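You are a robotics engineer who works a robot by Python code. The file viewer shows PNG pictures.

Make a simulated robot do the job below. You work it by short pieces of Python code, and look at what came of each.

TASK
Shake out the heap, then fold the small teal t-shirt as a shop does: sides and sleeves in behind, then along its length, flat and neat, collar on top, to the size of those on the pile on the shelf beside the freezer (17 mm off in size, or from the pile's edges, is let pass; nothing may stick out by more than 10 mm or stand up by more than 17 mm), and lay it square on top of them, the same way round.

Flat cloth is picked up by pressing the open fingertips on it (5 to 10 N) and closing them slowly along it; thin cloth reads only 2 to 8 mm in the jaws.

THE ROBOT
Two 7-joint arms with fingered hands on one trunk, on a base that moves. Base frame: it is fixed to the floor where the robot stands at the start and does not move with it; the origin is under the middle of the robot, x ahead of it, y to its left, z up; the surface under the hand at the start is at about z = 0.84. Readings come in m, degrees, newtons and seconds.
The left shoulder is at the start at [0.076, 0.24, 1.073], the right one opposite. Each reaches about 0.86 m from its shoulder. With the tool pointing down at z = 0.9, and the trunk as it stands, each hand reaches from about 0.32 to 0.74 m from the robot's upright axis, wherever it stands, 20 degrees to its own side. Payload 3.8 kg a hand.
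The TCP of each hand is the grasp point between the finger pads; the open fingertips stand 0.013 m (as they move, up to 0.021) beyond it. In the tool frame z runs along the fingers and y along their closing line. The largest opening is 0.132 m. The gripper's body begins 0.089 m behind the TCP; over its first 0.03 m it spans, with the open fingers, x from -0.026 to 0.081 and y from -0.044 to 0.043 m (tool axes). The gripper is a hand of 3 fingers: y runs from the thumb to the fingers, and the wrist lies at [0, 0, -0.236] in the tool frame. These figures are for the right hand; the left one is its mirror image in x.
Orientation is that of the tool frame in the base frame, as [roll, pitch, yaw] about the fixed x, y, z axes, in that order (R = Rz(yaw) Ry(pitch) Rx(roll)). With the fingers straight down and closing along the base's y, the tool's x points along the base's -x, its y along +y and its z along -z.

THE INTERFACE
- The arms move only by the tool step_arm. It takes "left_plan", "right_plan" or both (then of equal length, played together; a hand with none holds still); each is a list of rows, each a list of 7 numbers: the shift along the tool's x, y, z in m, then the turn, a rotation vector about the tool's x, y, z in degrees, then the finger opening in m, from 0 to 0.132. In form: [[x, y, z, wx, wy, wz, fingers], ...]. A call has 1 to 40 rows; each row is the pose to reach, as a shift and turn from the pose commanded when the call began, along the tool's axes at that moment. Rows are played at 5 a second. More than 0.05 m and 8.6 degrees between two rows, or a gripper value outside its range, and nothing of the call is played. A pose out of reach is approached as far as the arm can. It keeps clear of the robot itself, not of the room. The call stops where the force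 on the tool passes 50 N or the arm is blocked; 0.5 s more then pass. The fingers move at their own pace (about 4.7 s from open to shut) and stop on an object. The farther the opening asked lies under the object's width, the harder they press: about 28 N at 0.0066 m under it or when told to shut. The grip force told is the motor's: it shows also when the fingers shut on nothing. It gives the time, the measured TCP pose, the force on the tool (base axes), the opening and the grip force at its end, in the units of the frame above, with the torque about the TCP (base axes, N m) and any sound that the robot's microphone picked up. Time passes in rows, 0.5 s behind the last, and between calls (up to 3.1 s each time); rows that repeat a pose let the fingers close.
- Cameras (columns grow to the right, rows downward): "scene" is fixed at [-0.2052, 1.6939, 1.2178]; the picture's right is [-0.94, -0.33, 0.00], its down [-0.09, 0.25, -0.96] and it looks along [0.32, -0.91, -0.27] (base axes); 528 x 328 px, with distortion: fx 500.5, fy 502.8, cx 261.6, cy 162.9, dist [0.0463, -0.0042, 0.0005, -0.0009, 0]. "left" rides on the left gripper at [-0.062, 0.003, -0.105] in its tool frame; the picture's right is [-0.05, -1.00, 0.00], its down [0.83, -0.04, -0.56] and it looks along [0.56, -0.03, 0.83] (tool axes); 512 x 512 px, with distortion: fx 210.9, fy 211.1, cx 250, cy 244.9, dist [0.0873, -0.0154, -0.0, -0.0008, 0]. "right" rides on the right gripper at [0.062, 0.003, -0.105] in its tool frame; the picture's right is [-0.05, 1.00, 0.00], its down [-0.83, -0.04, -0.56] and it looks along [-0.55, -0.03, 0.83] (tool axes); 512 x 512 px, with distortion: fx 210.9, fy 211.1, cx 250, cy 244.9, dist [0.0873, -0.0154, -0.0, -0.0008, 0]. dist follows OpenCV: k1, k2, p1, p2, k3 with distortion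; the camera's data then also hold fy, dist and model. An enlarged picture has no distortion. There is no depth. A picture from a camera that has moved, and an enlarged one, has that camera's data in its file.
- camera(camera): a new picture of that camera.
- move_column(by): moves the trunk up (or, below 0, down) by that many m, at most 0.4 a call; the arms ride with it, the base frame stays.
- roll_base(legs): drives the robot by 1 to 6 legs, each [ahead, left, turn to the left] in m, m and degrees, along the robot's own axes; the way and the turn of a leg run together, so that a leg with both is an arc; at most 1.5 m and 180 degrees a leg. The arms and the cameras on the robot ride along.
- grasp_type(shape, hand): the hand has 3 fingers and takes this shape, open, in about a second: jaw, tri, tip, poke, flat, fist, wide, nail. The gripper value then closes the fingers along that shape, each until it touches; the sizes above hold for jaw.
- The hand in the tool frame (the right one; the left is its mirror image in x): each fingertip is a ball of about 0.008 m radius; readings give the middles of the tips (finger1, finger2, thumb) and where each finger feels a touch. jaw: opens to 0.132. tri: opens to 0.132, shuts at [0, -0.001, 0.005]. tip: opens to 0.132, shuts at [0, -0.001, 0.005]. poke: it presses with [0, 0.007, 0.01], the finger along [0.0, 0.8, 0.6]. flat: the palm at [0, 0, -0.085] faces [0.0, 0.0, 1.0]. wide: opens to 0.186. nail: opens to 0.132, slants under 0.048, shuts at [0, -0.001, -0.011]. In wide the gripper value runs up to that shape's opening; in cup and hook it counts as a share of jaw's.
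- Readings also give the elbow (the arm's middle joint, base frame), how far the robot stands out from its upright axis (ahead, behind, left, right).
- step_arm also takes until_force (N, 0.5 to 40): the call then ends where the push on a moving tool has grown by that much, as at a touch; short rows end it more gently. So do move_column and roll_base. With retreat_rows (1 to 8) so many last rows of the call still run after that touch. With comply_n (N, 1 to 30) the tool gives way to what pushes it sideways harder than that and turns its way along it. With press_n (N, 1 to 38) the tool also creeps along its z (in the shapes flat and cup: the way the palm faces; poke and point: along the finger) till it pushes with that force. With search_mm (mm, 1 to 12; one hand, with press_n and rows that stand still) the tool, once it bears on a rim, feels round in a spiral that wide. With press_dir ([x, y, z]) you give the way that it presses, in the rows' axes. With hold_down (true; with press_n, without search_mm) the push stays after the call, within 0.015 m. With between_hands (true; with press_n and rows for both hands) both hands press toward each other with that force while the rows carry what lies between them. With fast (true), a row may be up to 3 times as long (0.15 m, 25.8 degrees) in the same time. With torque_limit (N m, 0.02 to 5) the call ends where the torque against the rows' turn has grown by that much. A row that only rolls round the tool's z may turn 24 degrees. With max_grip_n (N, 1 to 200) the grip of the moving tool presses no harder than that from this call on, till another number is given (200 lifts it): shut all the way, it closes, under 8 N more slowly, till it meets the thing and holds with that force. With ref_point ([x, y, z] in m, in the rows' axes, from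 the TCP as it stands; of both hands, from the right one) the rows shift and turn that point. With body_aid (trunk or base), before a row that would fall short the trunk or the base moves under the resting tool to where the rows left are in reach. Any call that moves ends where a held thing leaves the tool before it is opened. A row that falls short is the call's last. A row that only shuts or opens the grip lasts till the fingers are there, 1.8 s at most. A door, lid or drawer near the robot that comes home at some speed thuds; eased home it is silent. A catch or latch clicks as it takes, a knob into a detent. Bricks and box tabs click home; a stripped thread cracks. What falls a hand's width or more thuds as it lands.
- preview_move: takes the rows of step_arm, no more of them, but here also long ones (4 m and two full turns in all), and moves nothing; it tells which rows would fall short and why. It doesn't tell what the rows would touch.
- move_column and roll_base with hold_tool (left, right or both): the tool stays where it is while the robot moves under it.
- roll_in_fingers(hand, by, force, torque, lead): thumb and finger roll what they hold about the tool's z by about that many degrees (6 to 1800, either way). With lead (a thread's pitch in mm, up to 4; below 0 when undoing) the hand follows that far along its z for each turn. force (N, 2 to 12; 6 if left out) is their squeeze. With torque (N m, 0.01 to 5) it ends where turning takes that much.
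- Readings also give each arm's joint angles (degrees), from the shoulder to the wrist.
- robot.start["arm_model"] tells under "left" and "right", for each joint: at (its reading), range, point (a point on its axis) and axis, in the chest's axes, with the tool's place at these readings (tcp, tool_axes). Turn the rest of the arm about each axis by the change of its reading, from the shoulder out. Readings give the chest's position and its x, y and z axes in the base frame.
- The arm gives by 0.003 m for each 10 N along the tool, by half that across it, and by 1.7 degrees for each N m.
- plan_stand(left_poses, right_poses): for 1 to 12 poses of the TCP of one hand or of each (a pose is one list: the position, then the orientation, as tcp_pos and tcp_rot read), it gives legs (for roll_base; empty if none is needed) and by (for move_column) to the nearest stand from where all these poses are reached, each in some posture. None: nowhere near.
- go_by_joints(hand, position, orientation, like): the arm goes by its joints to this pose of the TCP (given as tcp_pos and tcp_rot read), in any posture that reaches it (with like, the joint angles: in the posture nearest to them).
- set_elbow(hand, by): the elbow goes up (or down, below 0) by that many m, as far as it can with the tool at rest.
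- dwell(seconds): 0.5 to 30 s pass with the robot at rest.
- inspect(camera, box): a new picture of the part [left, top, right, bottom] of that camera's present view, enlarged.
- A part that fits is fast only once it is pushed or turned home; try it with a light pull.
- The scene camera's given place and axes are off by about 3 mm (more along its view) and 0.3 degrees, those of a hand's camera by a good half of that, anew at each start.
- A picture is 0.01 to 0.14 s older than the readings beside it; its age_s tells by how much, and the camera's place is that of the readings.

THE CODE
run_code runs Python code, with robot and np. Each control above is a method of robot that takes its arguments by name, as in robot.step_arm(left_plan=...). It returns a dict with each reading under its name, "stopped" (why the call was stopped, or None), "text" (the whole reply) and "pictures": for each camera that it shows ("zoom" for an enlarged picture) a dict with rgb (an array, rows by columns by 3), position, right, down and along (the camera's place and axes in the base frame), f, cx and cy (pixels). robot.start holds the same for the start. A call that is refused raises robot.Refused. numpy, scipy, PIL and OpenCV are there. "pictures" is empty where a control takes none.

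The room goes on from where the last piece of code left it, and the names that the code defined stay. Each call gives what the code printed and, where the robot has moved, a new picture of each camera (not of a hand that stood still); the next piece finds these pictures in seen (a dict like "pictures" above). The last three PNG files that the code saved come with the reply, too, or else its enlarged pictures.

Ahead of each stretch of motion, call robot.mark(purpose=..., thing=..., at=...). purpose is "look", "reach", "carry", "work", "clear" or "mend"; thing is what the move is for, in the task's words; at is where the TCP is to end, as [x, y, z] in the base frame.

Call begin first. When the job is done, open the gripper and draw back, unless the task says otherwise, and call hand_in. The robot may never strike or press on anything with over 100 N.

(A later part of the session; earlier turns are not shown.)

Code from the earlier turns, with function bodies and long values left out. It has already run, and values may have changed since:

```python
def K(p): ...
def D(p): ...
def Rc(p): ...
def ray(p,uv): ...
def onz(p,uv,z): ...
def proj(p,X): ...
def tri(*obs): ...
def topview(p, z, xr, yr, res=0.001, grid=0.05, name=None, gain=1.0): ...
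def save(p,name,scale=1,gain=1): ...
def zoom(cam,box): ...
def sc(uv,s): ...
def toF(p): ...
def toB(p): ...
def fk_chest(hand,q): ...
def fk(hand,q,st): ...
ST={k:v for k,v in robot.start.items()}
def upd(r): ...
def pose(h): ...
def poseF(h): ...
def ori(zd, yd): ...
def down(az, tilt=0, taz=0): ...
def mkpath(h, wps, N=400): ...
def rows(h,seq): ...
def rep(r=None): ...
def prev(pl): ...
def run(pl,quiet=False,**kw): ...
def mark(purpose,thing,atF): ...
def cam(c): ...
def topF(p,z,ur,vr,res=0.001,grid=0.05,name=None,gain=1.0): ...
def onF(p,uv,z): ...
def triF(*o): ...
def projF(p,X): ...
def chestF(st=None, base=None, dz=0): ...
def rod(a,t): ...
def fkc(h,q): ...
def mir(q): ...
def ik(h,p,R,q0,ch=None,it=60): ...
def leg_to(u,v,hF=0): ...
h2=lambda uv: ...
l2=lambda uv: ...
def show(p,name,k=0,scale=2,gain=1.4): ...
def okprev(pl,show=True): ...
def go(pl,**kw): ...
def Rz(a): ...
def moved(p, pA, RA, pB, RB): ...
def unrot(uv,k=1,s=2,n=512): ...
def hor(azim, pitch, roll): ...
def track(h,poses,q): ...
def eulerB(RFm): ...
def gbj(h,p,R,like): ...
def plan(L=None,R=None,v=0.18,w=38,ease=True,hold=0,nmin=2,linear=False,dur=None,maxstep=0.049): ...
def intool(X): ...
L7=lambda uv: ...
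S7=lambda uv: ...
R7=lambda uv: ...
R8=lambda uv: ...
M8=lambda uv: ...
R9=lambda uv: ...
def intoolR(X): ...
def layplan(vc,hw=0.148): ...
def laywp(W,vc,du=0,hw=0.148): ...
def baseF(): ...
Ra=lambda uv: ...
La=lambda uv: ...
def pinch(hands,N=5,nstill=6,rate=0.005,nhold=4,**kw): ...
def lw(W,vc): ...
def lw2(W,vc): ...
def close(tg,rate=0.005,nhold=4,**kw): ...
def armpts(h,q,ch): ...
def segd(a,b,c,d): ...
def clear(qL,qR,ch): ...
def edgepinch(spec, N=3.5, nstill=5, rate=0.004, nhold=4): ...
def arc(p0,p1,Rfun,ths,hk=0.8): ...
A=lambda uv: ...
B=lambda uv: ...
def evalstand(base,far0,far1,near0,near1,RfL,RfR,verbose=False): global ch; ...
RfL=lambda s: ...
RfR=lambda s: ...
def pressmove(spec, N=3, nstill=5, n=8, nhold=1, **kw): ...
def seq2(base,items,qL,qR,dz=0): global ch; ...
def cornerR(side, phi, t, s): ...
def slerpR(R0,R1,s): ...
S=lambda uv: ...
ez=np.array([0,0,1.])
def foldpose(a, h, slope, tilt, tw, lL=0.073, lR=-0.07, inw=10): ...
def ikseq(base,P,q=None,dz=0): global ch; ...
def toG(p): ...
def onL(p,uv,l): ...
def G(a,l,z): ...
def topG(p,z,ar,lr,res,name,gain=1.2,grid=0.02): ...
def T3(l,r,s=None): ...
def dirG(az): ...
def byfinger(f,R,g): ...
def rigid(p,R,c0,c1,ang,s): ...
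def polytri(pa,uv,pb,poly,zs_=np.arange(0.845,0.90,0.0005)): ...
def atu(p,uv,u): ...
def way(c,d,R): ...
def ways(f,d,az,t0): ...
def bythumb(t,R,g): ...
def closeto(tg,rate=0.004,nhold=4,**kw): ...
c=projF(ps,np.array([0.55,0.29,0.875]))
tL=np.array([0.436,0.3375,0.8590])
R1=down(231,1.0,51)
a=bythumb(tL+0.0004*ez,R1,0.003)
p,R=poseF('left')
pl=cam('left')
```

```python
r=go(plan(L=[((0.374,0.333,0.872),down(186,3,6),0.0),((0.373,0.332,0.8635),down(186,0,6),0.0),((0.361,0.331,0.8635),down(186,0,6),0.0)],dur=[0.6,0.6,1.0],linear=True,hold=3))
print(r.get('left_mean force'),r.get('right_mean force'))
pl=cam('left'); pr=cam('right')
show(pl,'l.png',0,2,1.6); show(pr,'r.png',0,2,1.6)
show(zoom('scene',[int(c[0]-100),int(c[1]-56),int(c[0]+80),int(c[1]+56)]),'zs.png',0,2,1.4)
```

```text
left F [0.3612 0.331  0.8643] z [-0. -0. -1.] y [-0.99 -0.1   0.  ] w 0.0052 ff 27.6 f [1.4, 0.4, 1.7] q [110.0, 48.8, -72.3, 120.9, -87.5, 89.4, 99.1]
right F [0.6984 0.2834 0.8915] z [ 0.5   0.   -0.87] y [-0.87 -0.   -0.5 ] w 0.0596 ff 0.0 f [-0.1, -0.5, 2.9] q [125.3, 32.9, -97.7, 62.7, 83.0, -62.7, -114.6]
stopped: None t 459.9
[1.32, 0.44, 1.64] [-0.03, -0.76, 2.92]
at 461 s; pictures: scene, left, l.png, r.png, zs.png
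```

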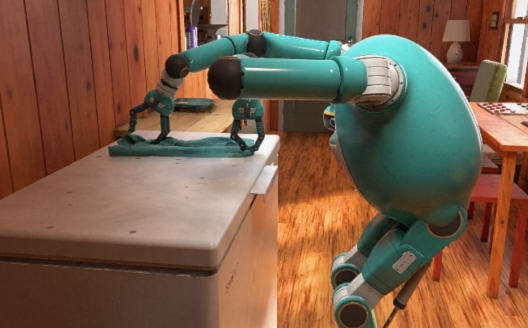

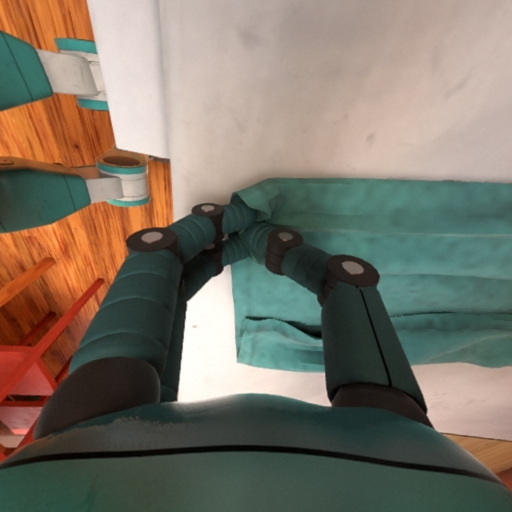

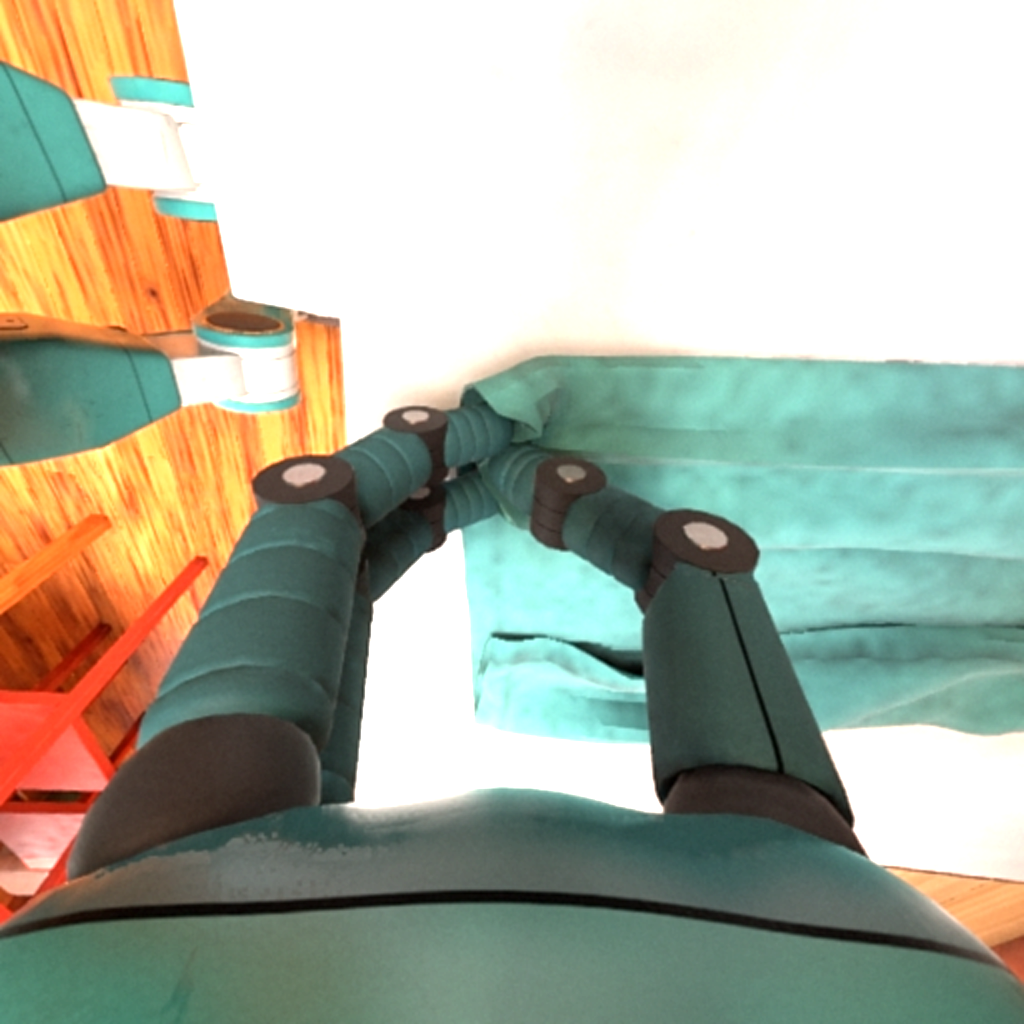

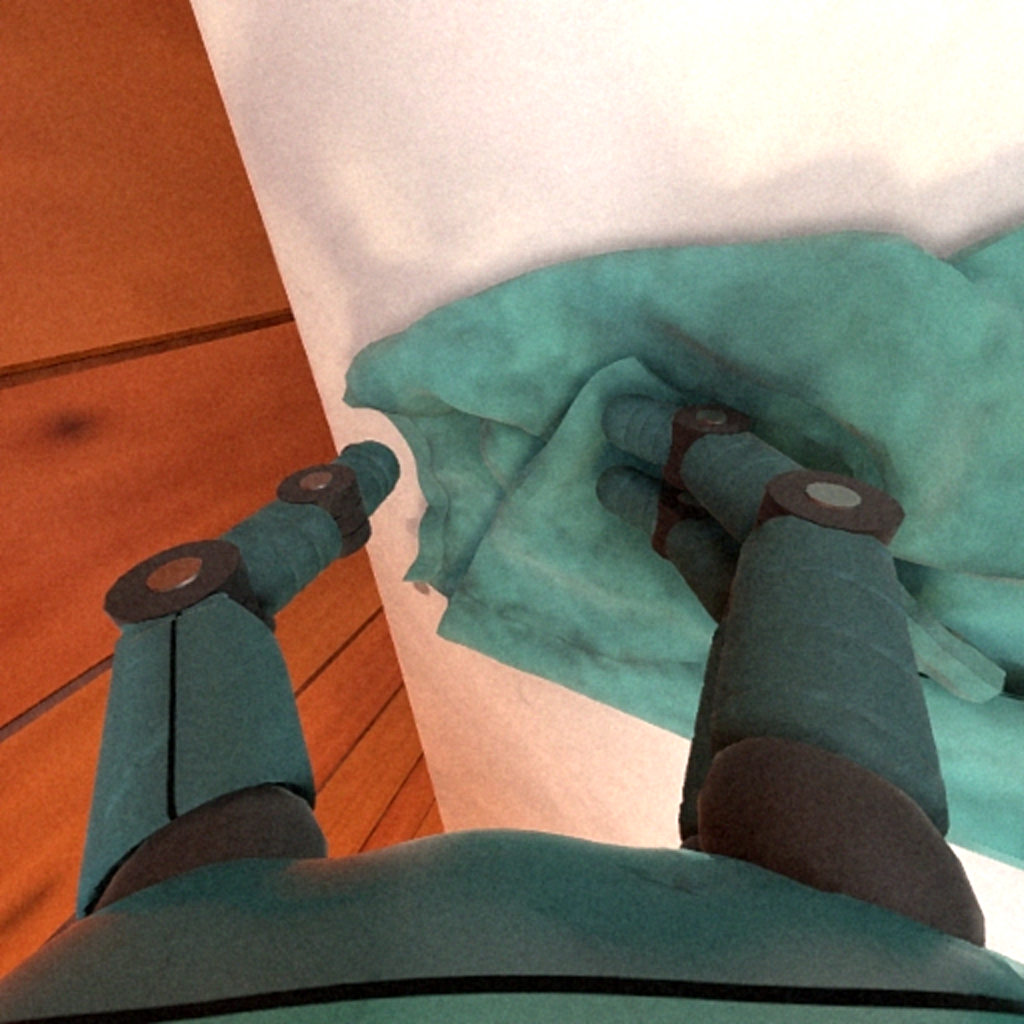

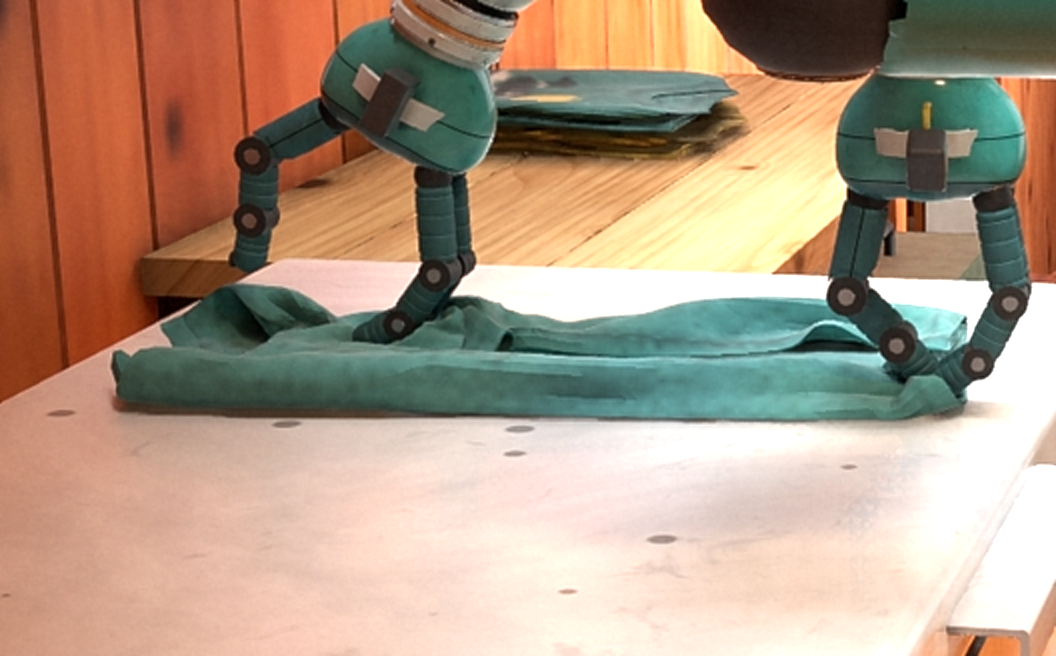

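```python
mark('clear','left flap of the teal t-shirt',(0.47,0.36,0.99))
p,R=poseF('left'); t=p+R@np.array([0,-(0.0026+0.0085),0.0042])
R2=down(186,-3,6)
wl=[bythumb(t+0.001*ez,R2,0.026),(bythumb(t+0.03*ez,R2,0.036)),((0.42,0.35,0.96),down(184,3,4),0.06),((0.50,0.37,0.995),down(184,5,4),0.085)]
pR,RRr=poseF('right')
wr=[(pR+0.004*ez,RRr,0.06),(pR+np.array([-0.005,-0.003,0.04]),RRr,0.06),((0.60,0.21,0.975),down(180,15,0),0.07),((0.47,0.18,0.985),down(184,3,4),0.08)]
r=go(plan(L=wl,R=wr,dur=[1.0,0.6,1.0,1.0],hold=1))
pl=cam('left'); pr=cam('right')
topF(pl,0.858,(0.30,0.84),(0.10,0.50),name='tl.png',gain=1.2,res=0.0006)
topF(pr,0.863,(0.30,0.84),(0.10,0.50),name='tr.png',gain=1.2,res=0.0006)
show(zoom('scene',[int(c[0]-100),int(c[1]-56),int(c[0]+80),int(c[1]+56)]),'zs.png',0,2,1.4)
```

```text
left F [0.4999 0.3697 0.9952] z [ 0.09  0.01 -1.  ] y [-0.99 -0.06 -0.09] w 0.0829 ff 0.0 f [0.3, -0.3, 0.4] q [121.1, 50.7, -66.5, 92.4, -82.3, 100.5, 70.4]
right F [0.4703 0.18   0.984 ] z [ 0.05  0.   -1.  ] y [-1.   -0.07 -0.05] w 0.0784 ff 0.0 f [0.0, -0.8, 0.2] q [135.5, 63.1, -89.6, 105.0, 110.6, -85.3, -111.7]
stopped: None t 465.8
at 466 s; pictures: scene, right, left, tl.png, tr.png, zs.png
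```

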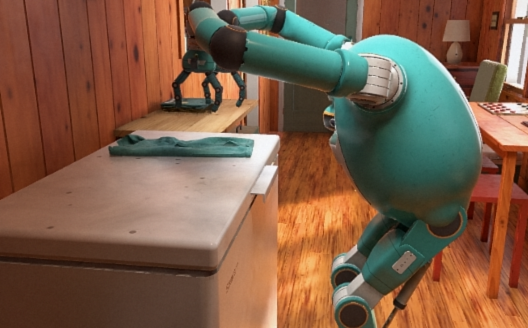

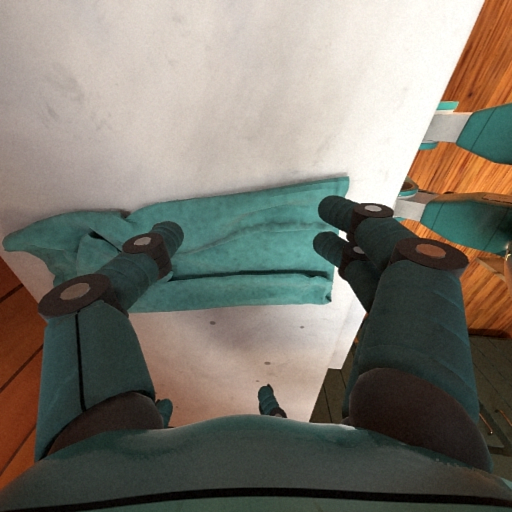

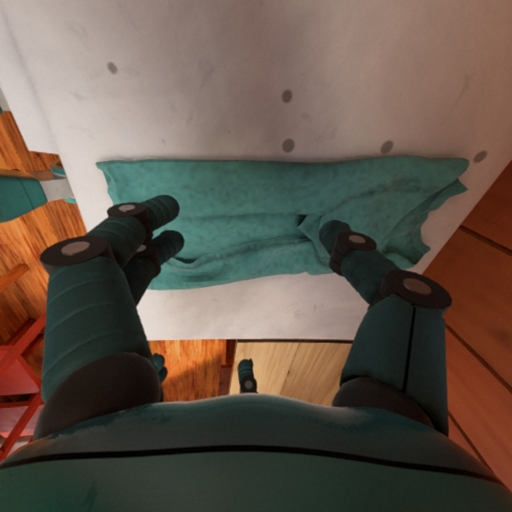

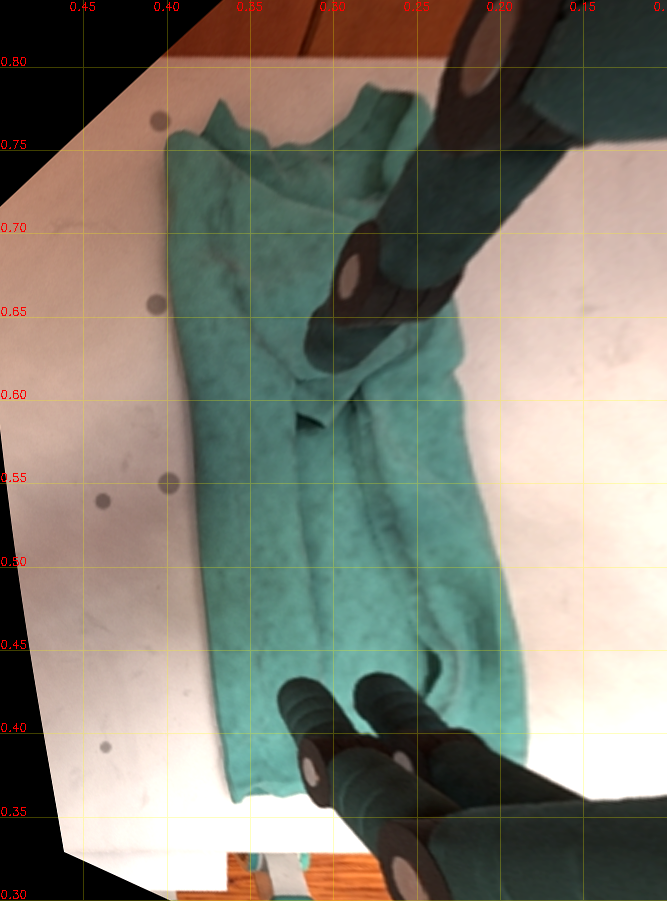

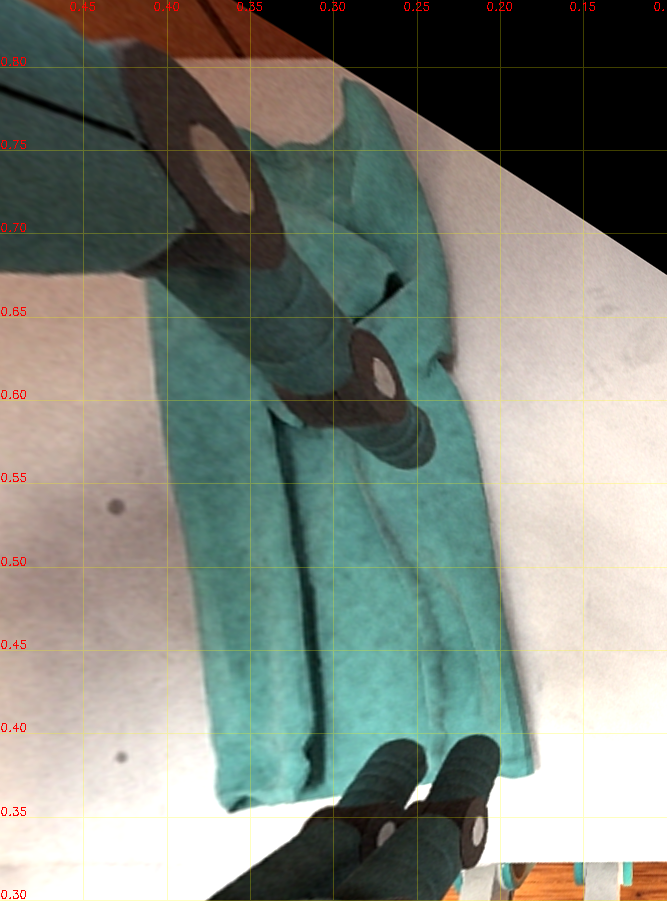

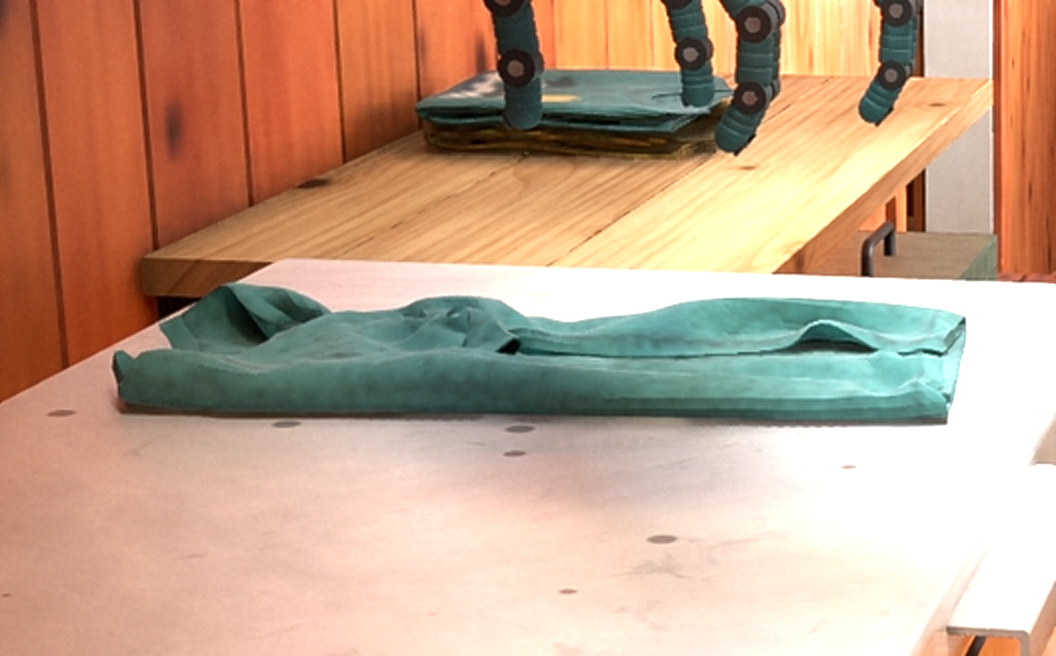

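```python
zl=zoom('left',[140,205,320,305]); show(zl,'l.png',0,2,1.6)
zr=zoom('right',[180,160,360,300]); show(zr,'r.png',0,2,1.3)
zl3=zoom('left',[340,140,480,280]); show(zl3,'l3.png',0,2,1.7)
print(zl['rgb'].shape,zr['rgb'].shape)
```

```text
(512, 512, 3) (512, 512, 3)
at 466 s; pictures: l.png, r.png, l3.png
```

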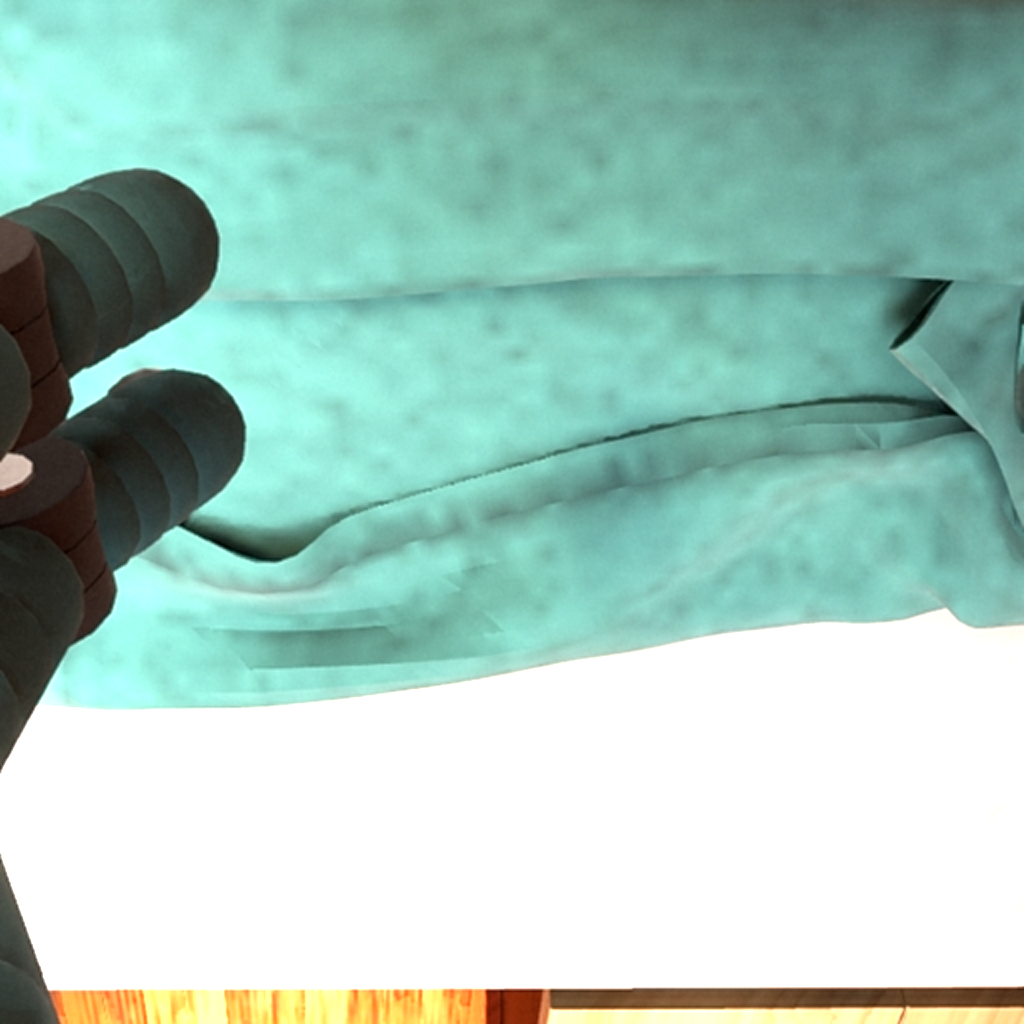

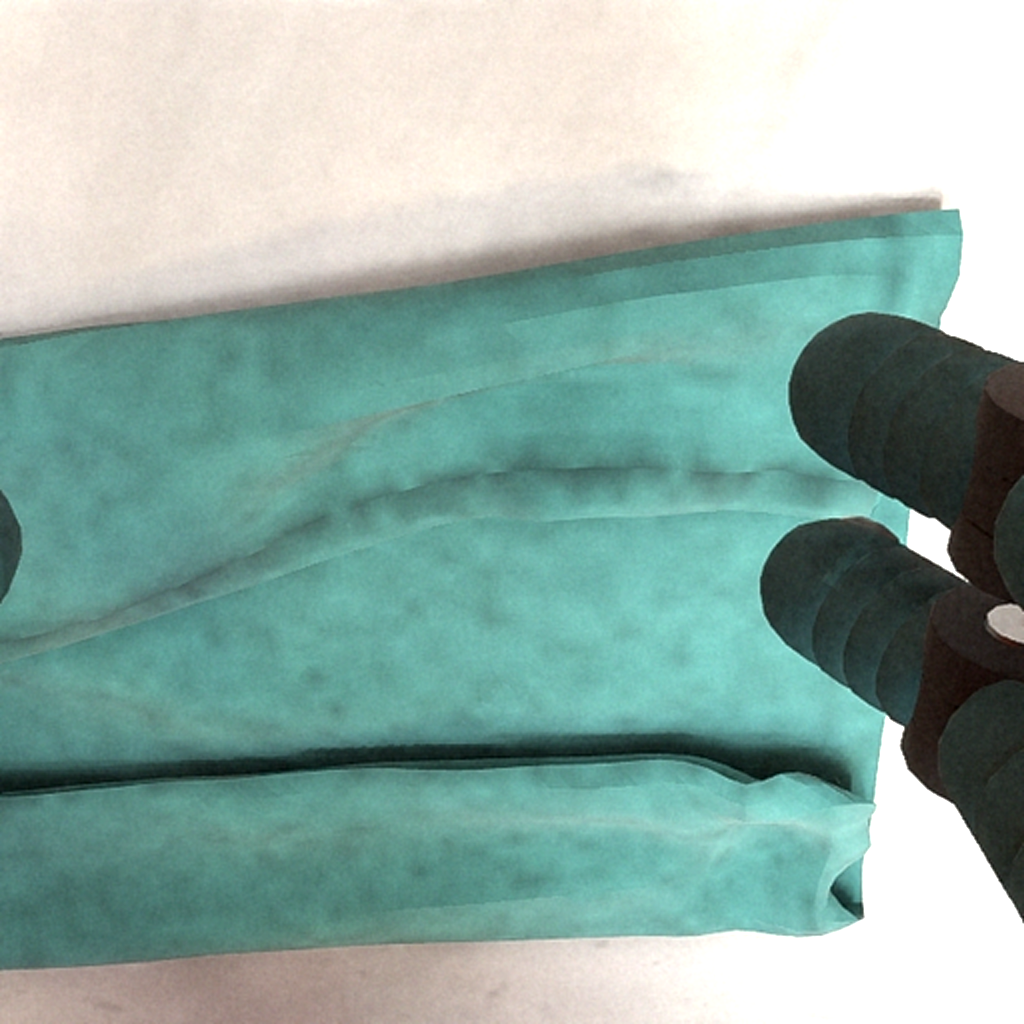

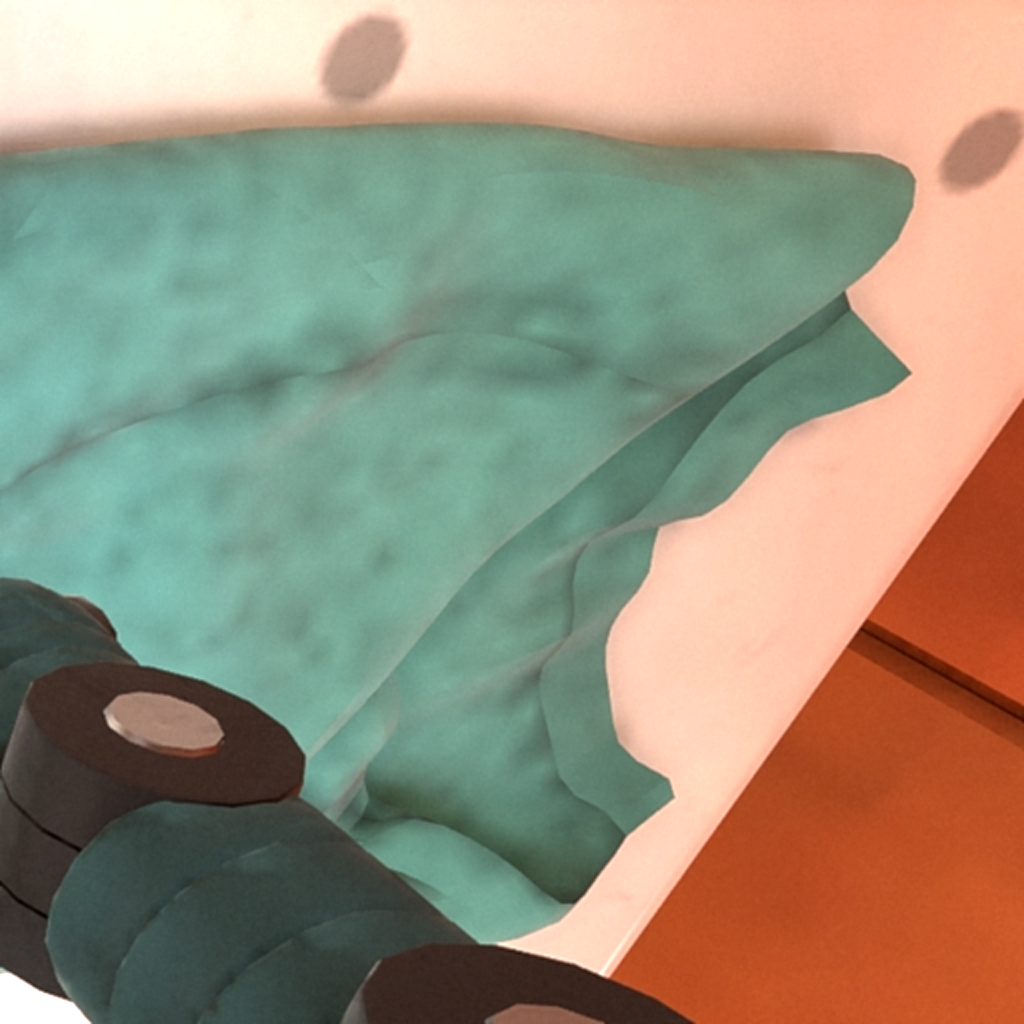

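```python
print(onF(zl,S((270,560)),0.862),onF(zl,S((340,520)),0.852),onF(zr,S((800,512)),0.858),onF(zr,S((650,512)),0.868))
RRp=down(95,1.0,-85); tR=np.array([0.420,0.219,0.8648])
RA=down(180,30,-5); fA=np.array([0.672,0.270,0.8620])
wr=[bythumb(tR+0.05*ez+np.array([0,0.003,0]),down(105,0,0),0.04),bythumb(tR,RRp,0.028)]
wl=[byfinger(fA+np.array([-0.02,0.01,0.058]),down(180,26,-5),0.06),byfinger(fA,RA,0.06)]
mark('reach','right flap of the teal t-shirt',wr[-1][0])
r=go(plan(L=wl,R=wr,dur=[2.6,1.2],hold=3))
print(r.get('left_mean force'),r.get('right_mean force'))
pl=cam('left'); pr=cam('right')
show(zoom('right',[170,140,350,320]),'r.png',0,2,1.4); show(pl,'l.png',0,2,1.6)
show(zoom('scene',[int(c[0]-100),int(c[1]-56),int(c[0]+80),int(c[1]+56)]),'zs.png',0,2,1.4)
```

```text
[0.4422 0.2386 0.862 ] [0.4578 0.244  0.852 ] [0.39   0.2461 0.858 ] [0.4234 0.242  0.868 ]
left F [0.7027 0.2707 0.8864] z [ 0.5  -0.04 -0.87] y [-0.87 -0.01 -0.5 ] w 0.0596 ff 0.1 f [-0.5, -0.1, 1.7] q [116.3, 24.5, -76.9, 53.5, -110.3, 68.4, 55.2]
right F [0.4178 0.2415 0.869 ] z [-0.   -0.02 -1.  ] y [-0.09  1.   -0.02] w 0.0278 ff 0.1 f [-0.1, -0.2, 2.1] q [136.3, 49.7, -104.9, 111.3, 107.8, -66.4, -10.1]
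stopped: None t 471.1
[-0.78, -0.12, 1.79] [0.12, -0.51, 1.42]
at 471 s; pictures: scene, right, left, r.png, l.png, zs.png
```

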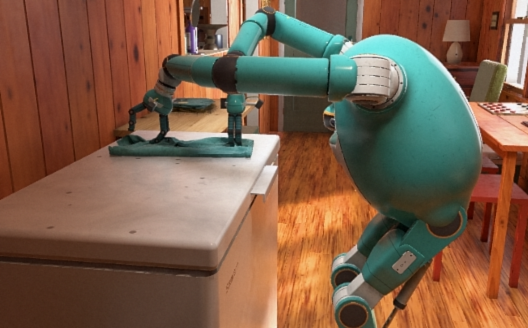

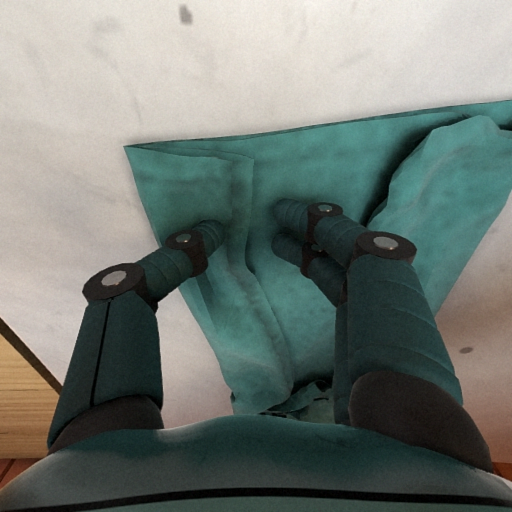

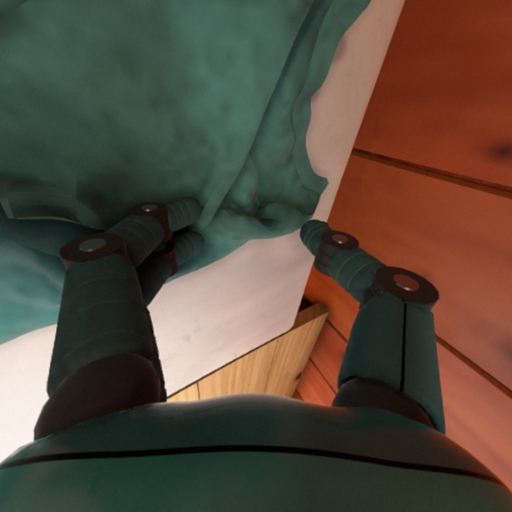

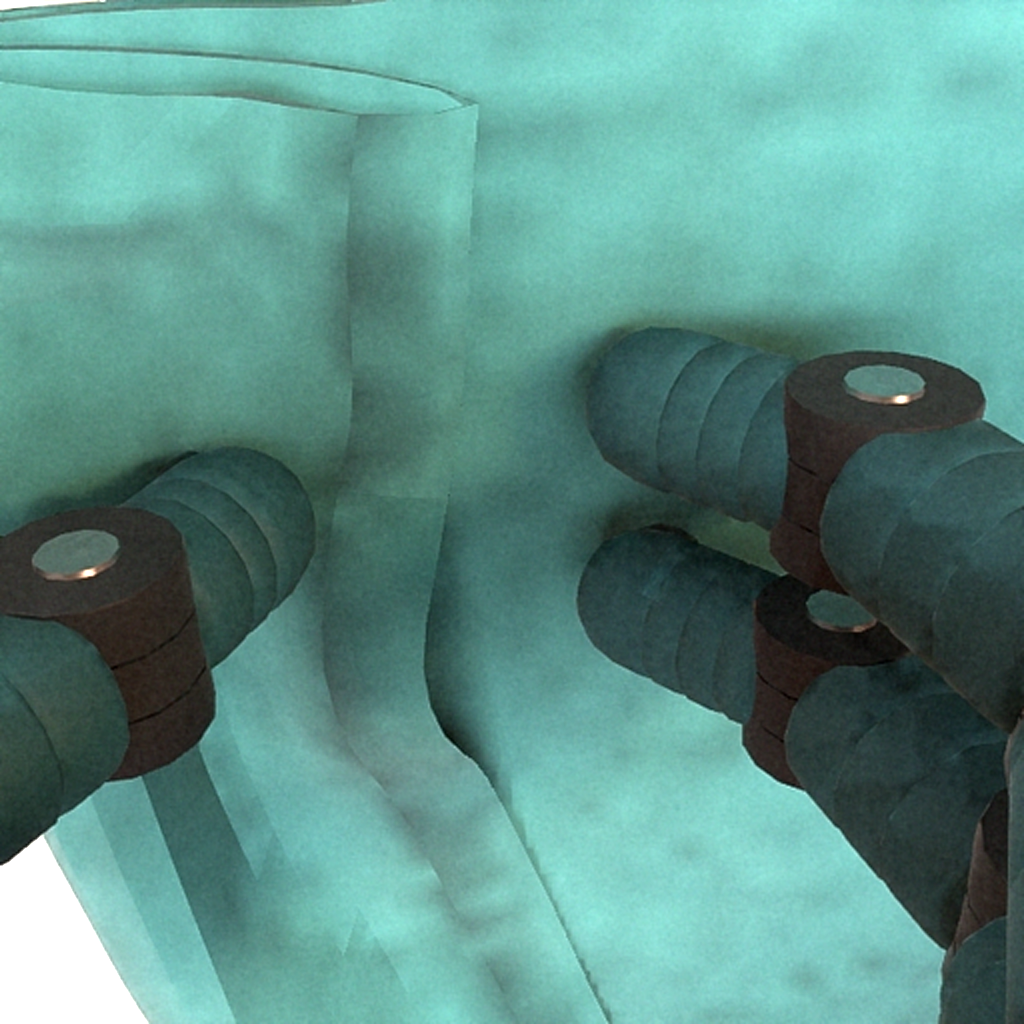

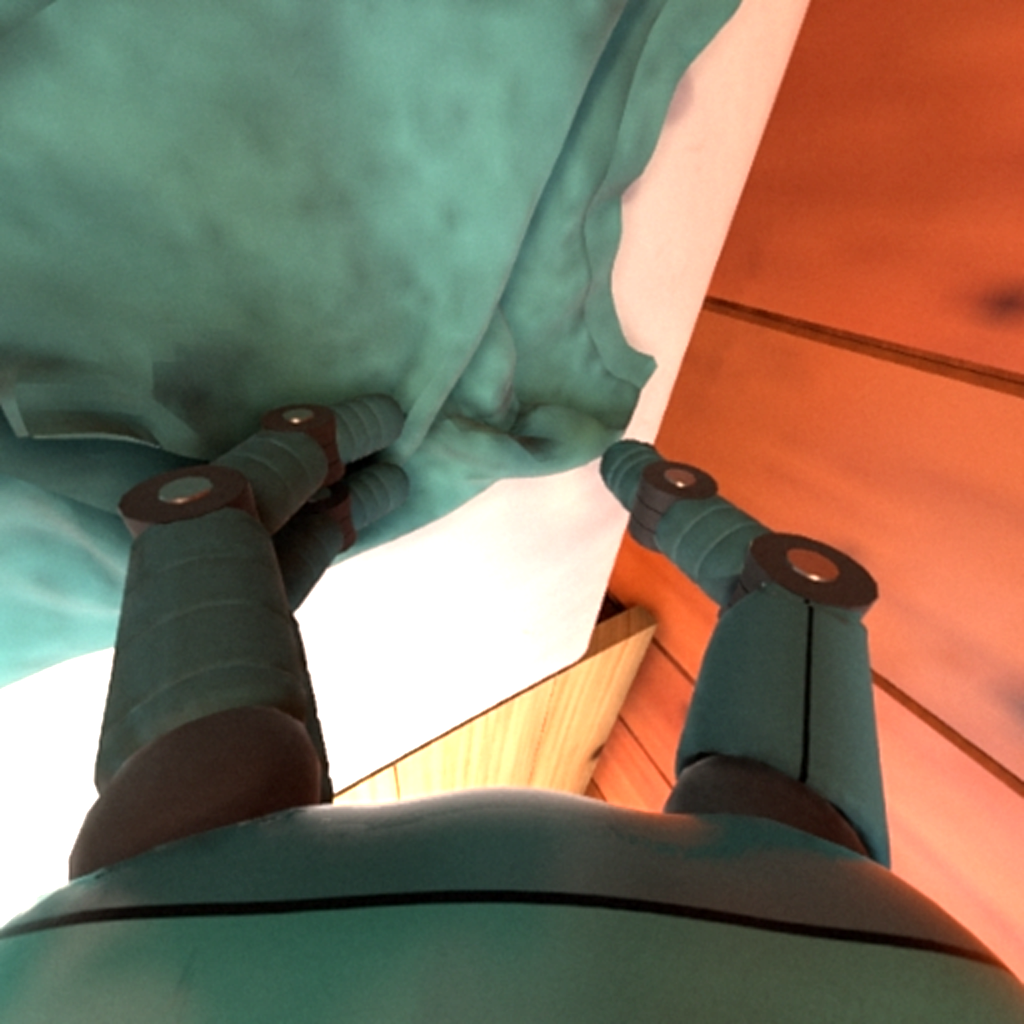

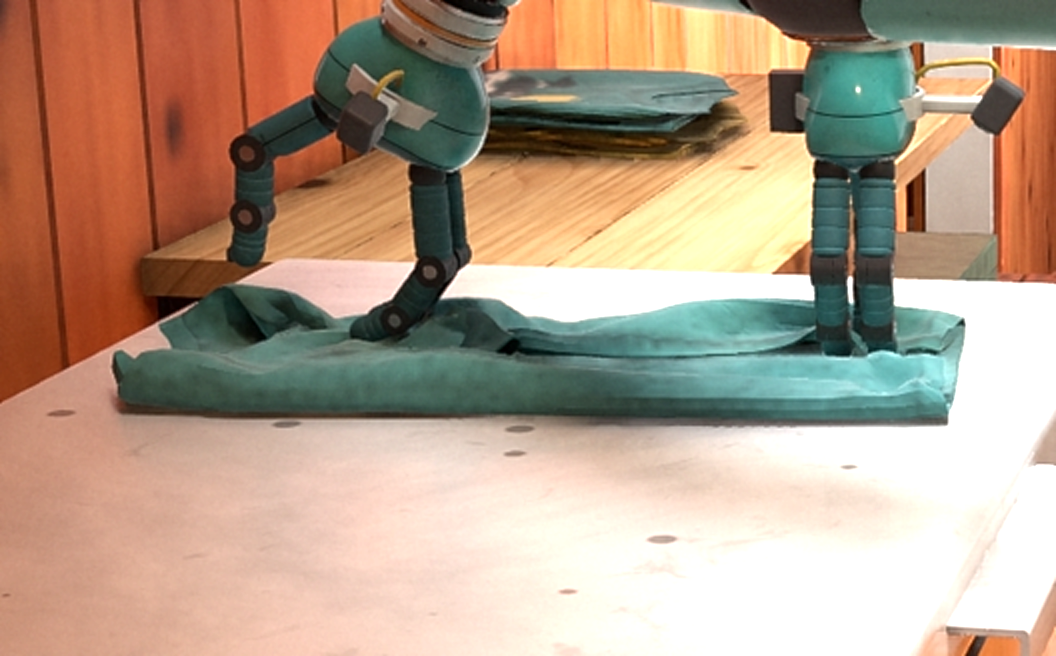

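```python
R1=down(95,-0.5,-85)
a=bythumb(tR+0.0002*ez,R1,0.003)
r=closeto({'right':(a[0],R1)})
p,R=poseF('right')
mark('work','right flap of the teal t-shirt',p+np.array([-0.012,0.014,0.012]))
r=go(plan(R=[(p+np.array([-0.002,0.002,0.010]),R,0.0),(p+np.array([-0.012,0.014,0.014]),down(95,6,-85),0.0)],v=0.025,hold=1))
pr=cam('right')
show(pr,'r.png',0,2,1.4)
topF(pr,0.860,(0.33,0.65),(0.12,0.44),name='tr.png',gain=1.2,res=0.0005)
show(zoom('scene',[int(c[0]-100),int(c[1]-56),int(c[0]+80),int(c[1]+56)]),'zs.png',0,2,1.4)
```

```text
left F [0.7032 0.2708 0.8864] z [ 0.5  -0.04 -0.87] y [-0.87 -0.01 -0.5 ] w 0.0596 ff 0.2 f [-0.6, -0.1, 2.3] q [116.3, 24.4, -76.9, 53.2, -110.2, 68.4, 55.0]
right F [0.419  0.2291 0.8694] z [ 0.    0.01 -1.  ] y [-0.08  1.    0.01] w 0.0041 ff 27.7 f [0.2, -0.7, 0.5] q [135.8, 52.9, -105.0, 113.3, 106.9, -65.4, -10.5]
stopped: None t 473.5
left F [0.7031 0.2707 0.8863] z [ 0.5  -0.04 -0.87] y [-0.87 -0.01 -0.5 ] w 0.0596 ff 0.2 f [-0.6, -0.2, 2.5] q [116.3, 24.4, -76.9, 53.2, -110.2, 68.4, 55.0]
right F [0.4076 0.2425 0.8833] z [ 0.01 -0.11 -0.99] y [-0.08  0.99 -0.11] w 0.0 ff 28.2 f [0.2, -0.6, 0.1] q [138.8, 46.5, -104.3, 110.7, 109.5, -71.6, -7.0]
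stopped: None t 475.8
at 476 s; pictures: scene, right, r.png, tr.png, zs.png
```

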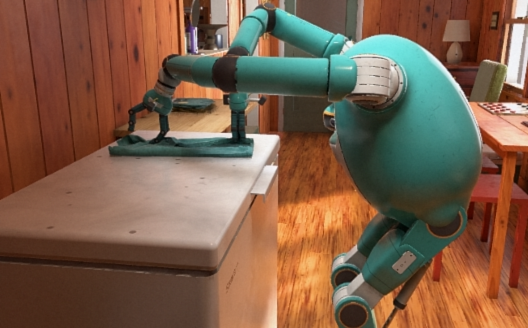

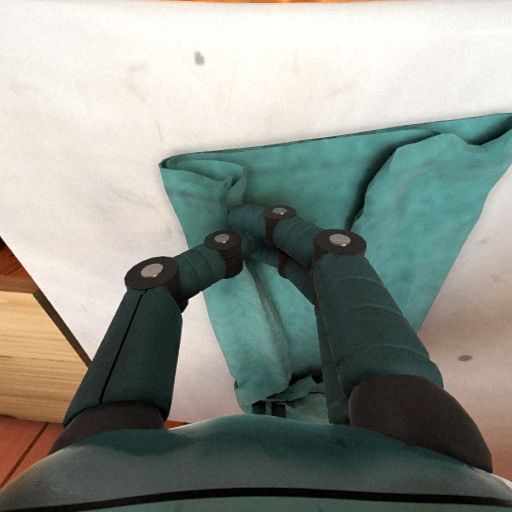

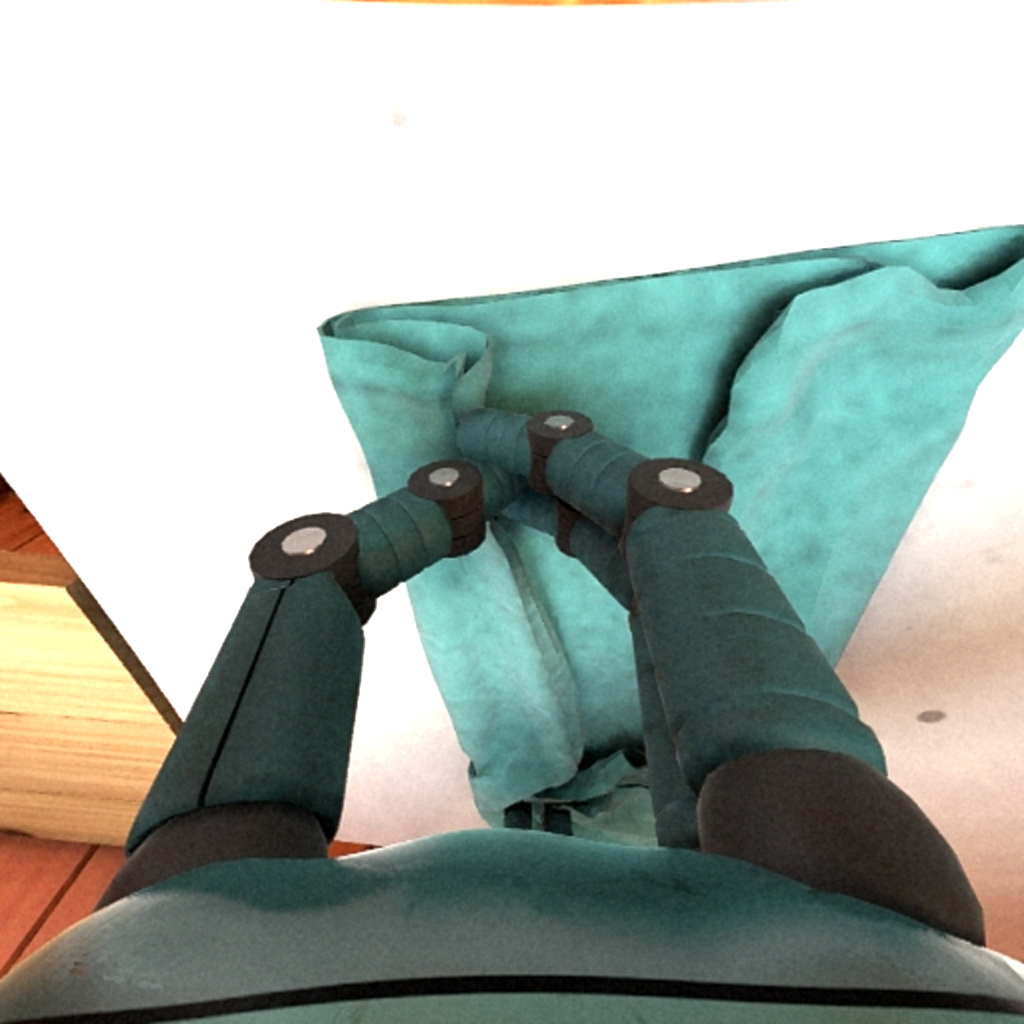

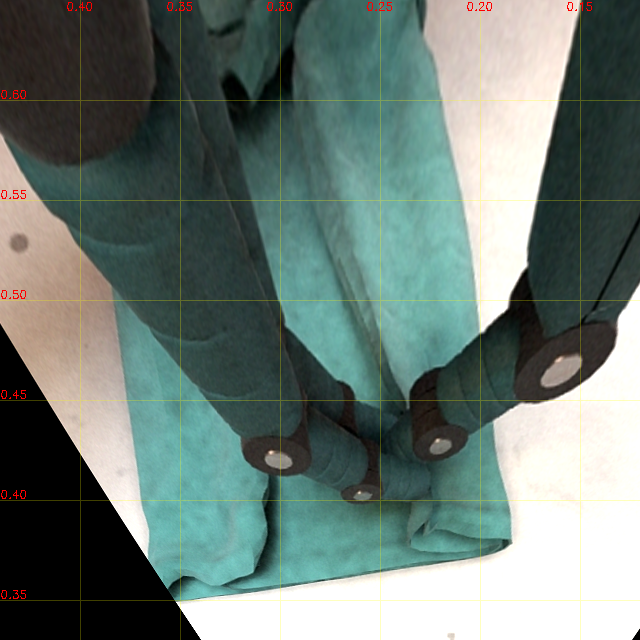

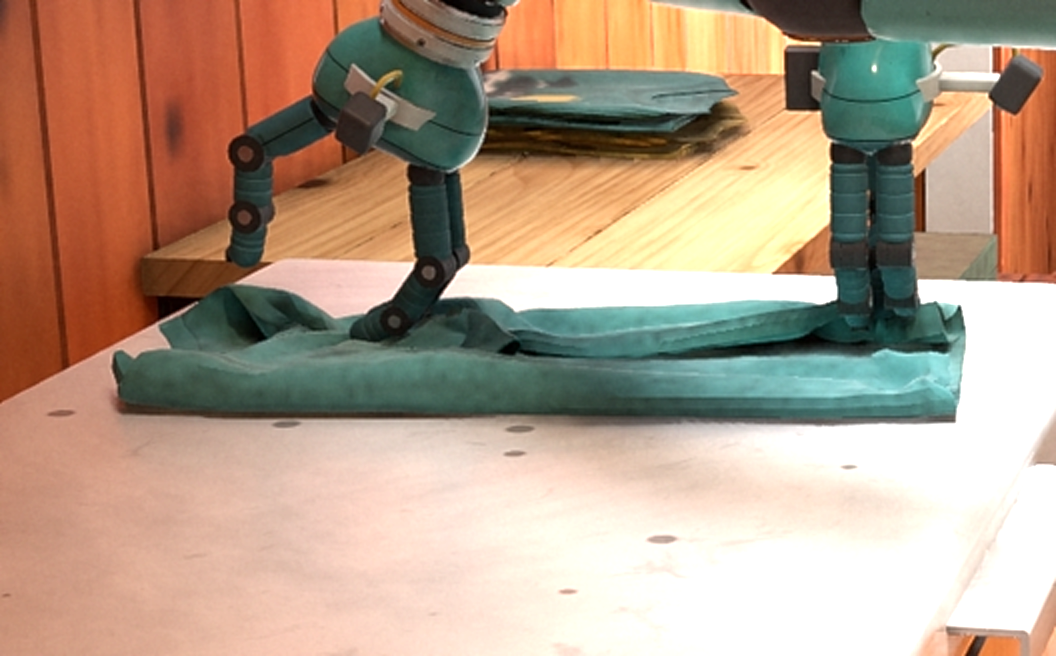

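```python
show(zoom('right',[190,160,320,290]),'r.png',0,2,1.4)
show(zoom('scene',[int(c[0]+14),int(c[1]-18),int(c[0]+70),int(c[1]+17)]),'zs.png',0,2,1.6)
print(ST['right_fingertips'])
```

```text
[[0.012, -0.0033, 0.0], [-0.0123, 0.0061, 0.0033], [-0.0008, 0.0014, -0.0007]]
at 476 s; pictures: r.png, zs.png
```

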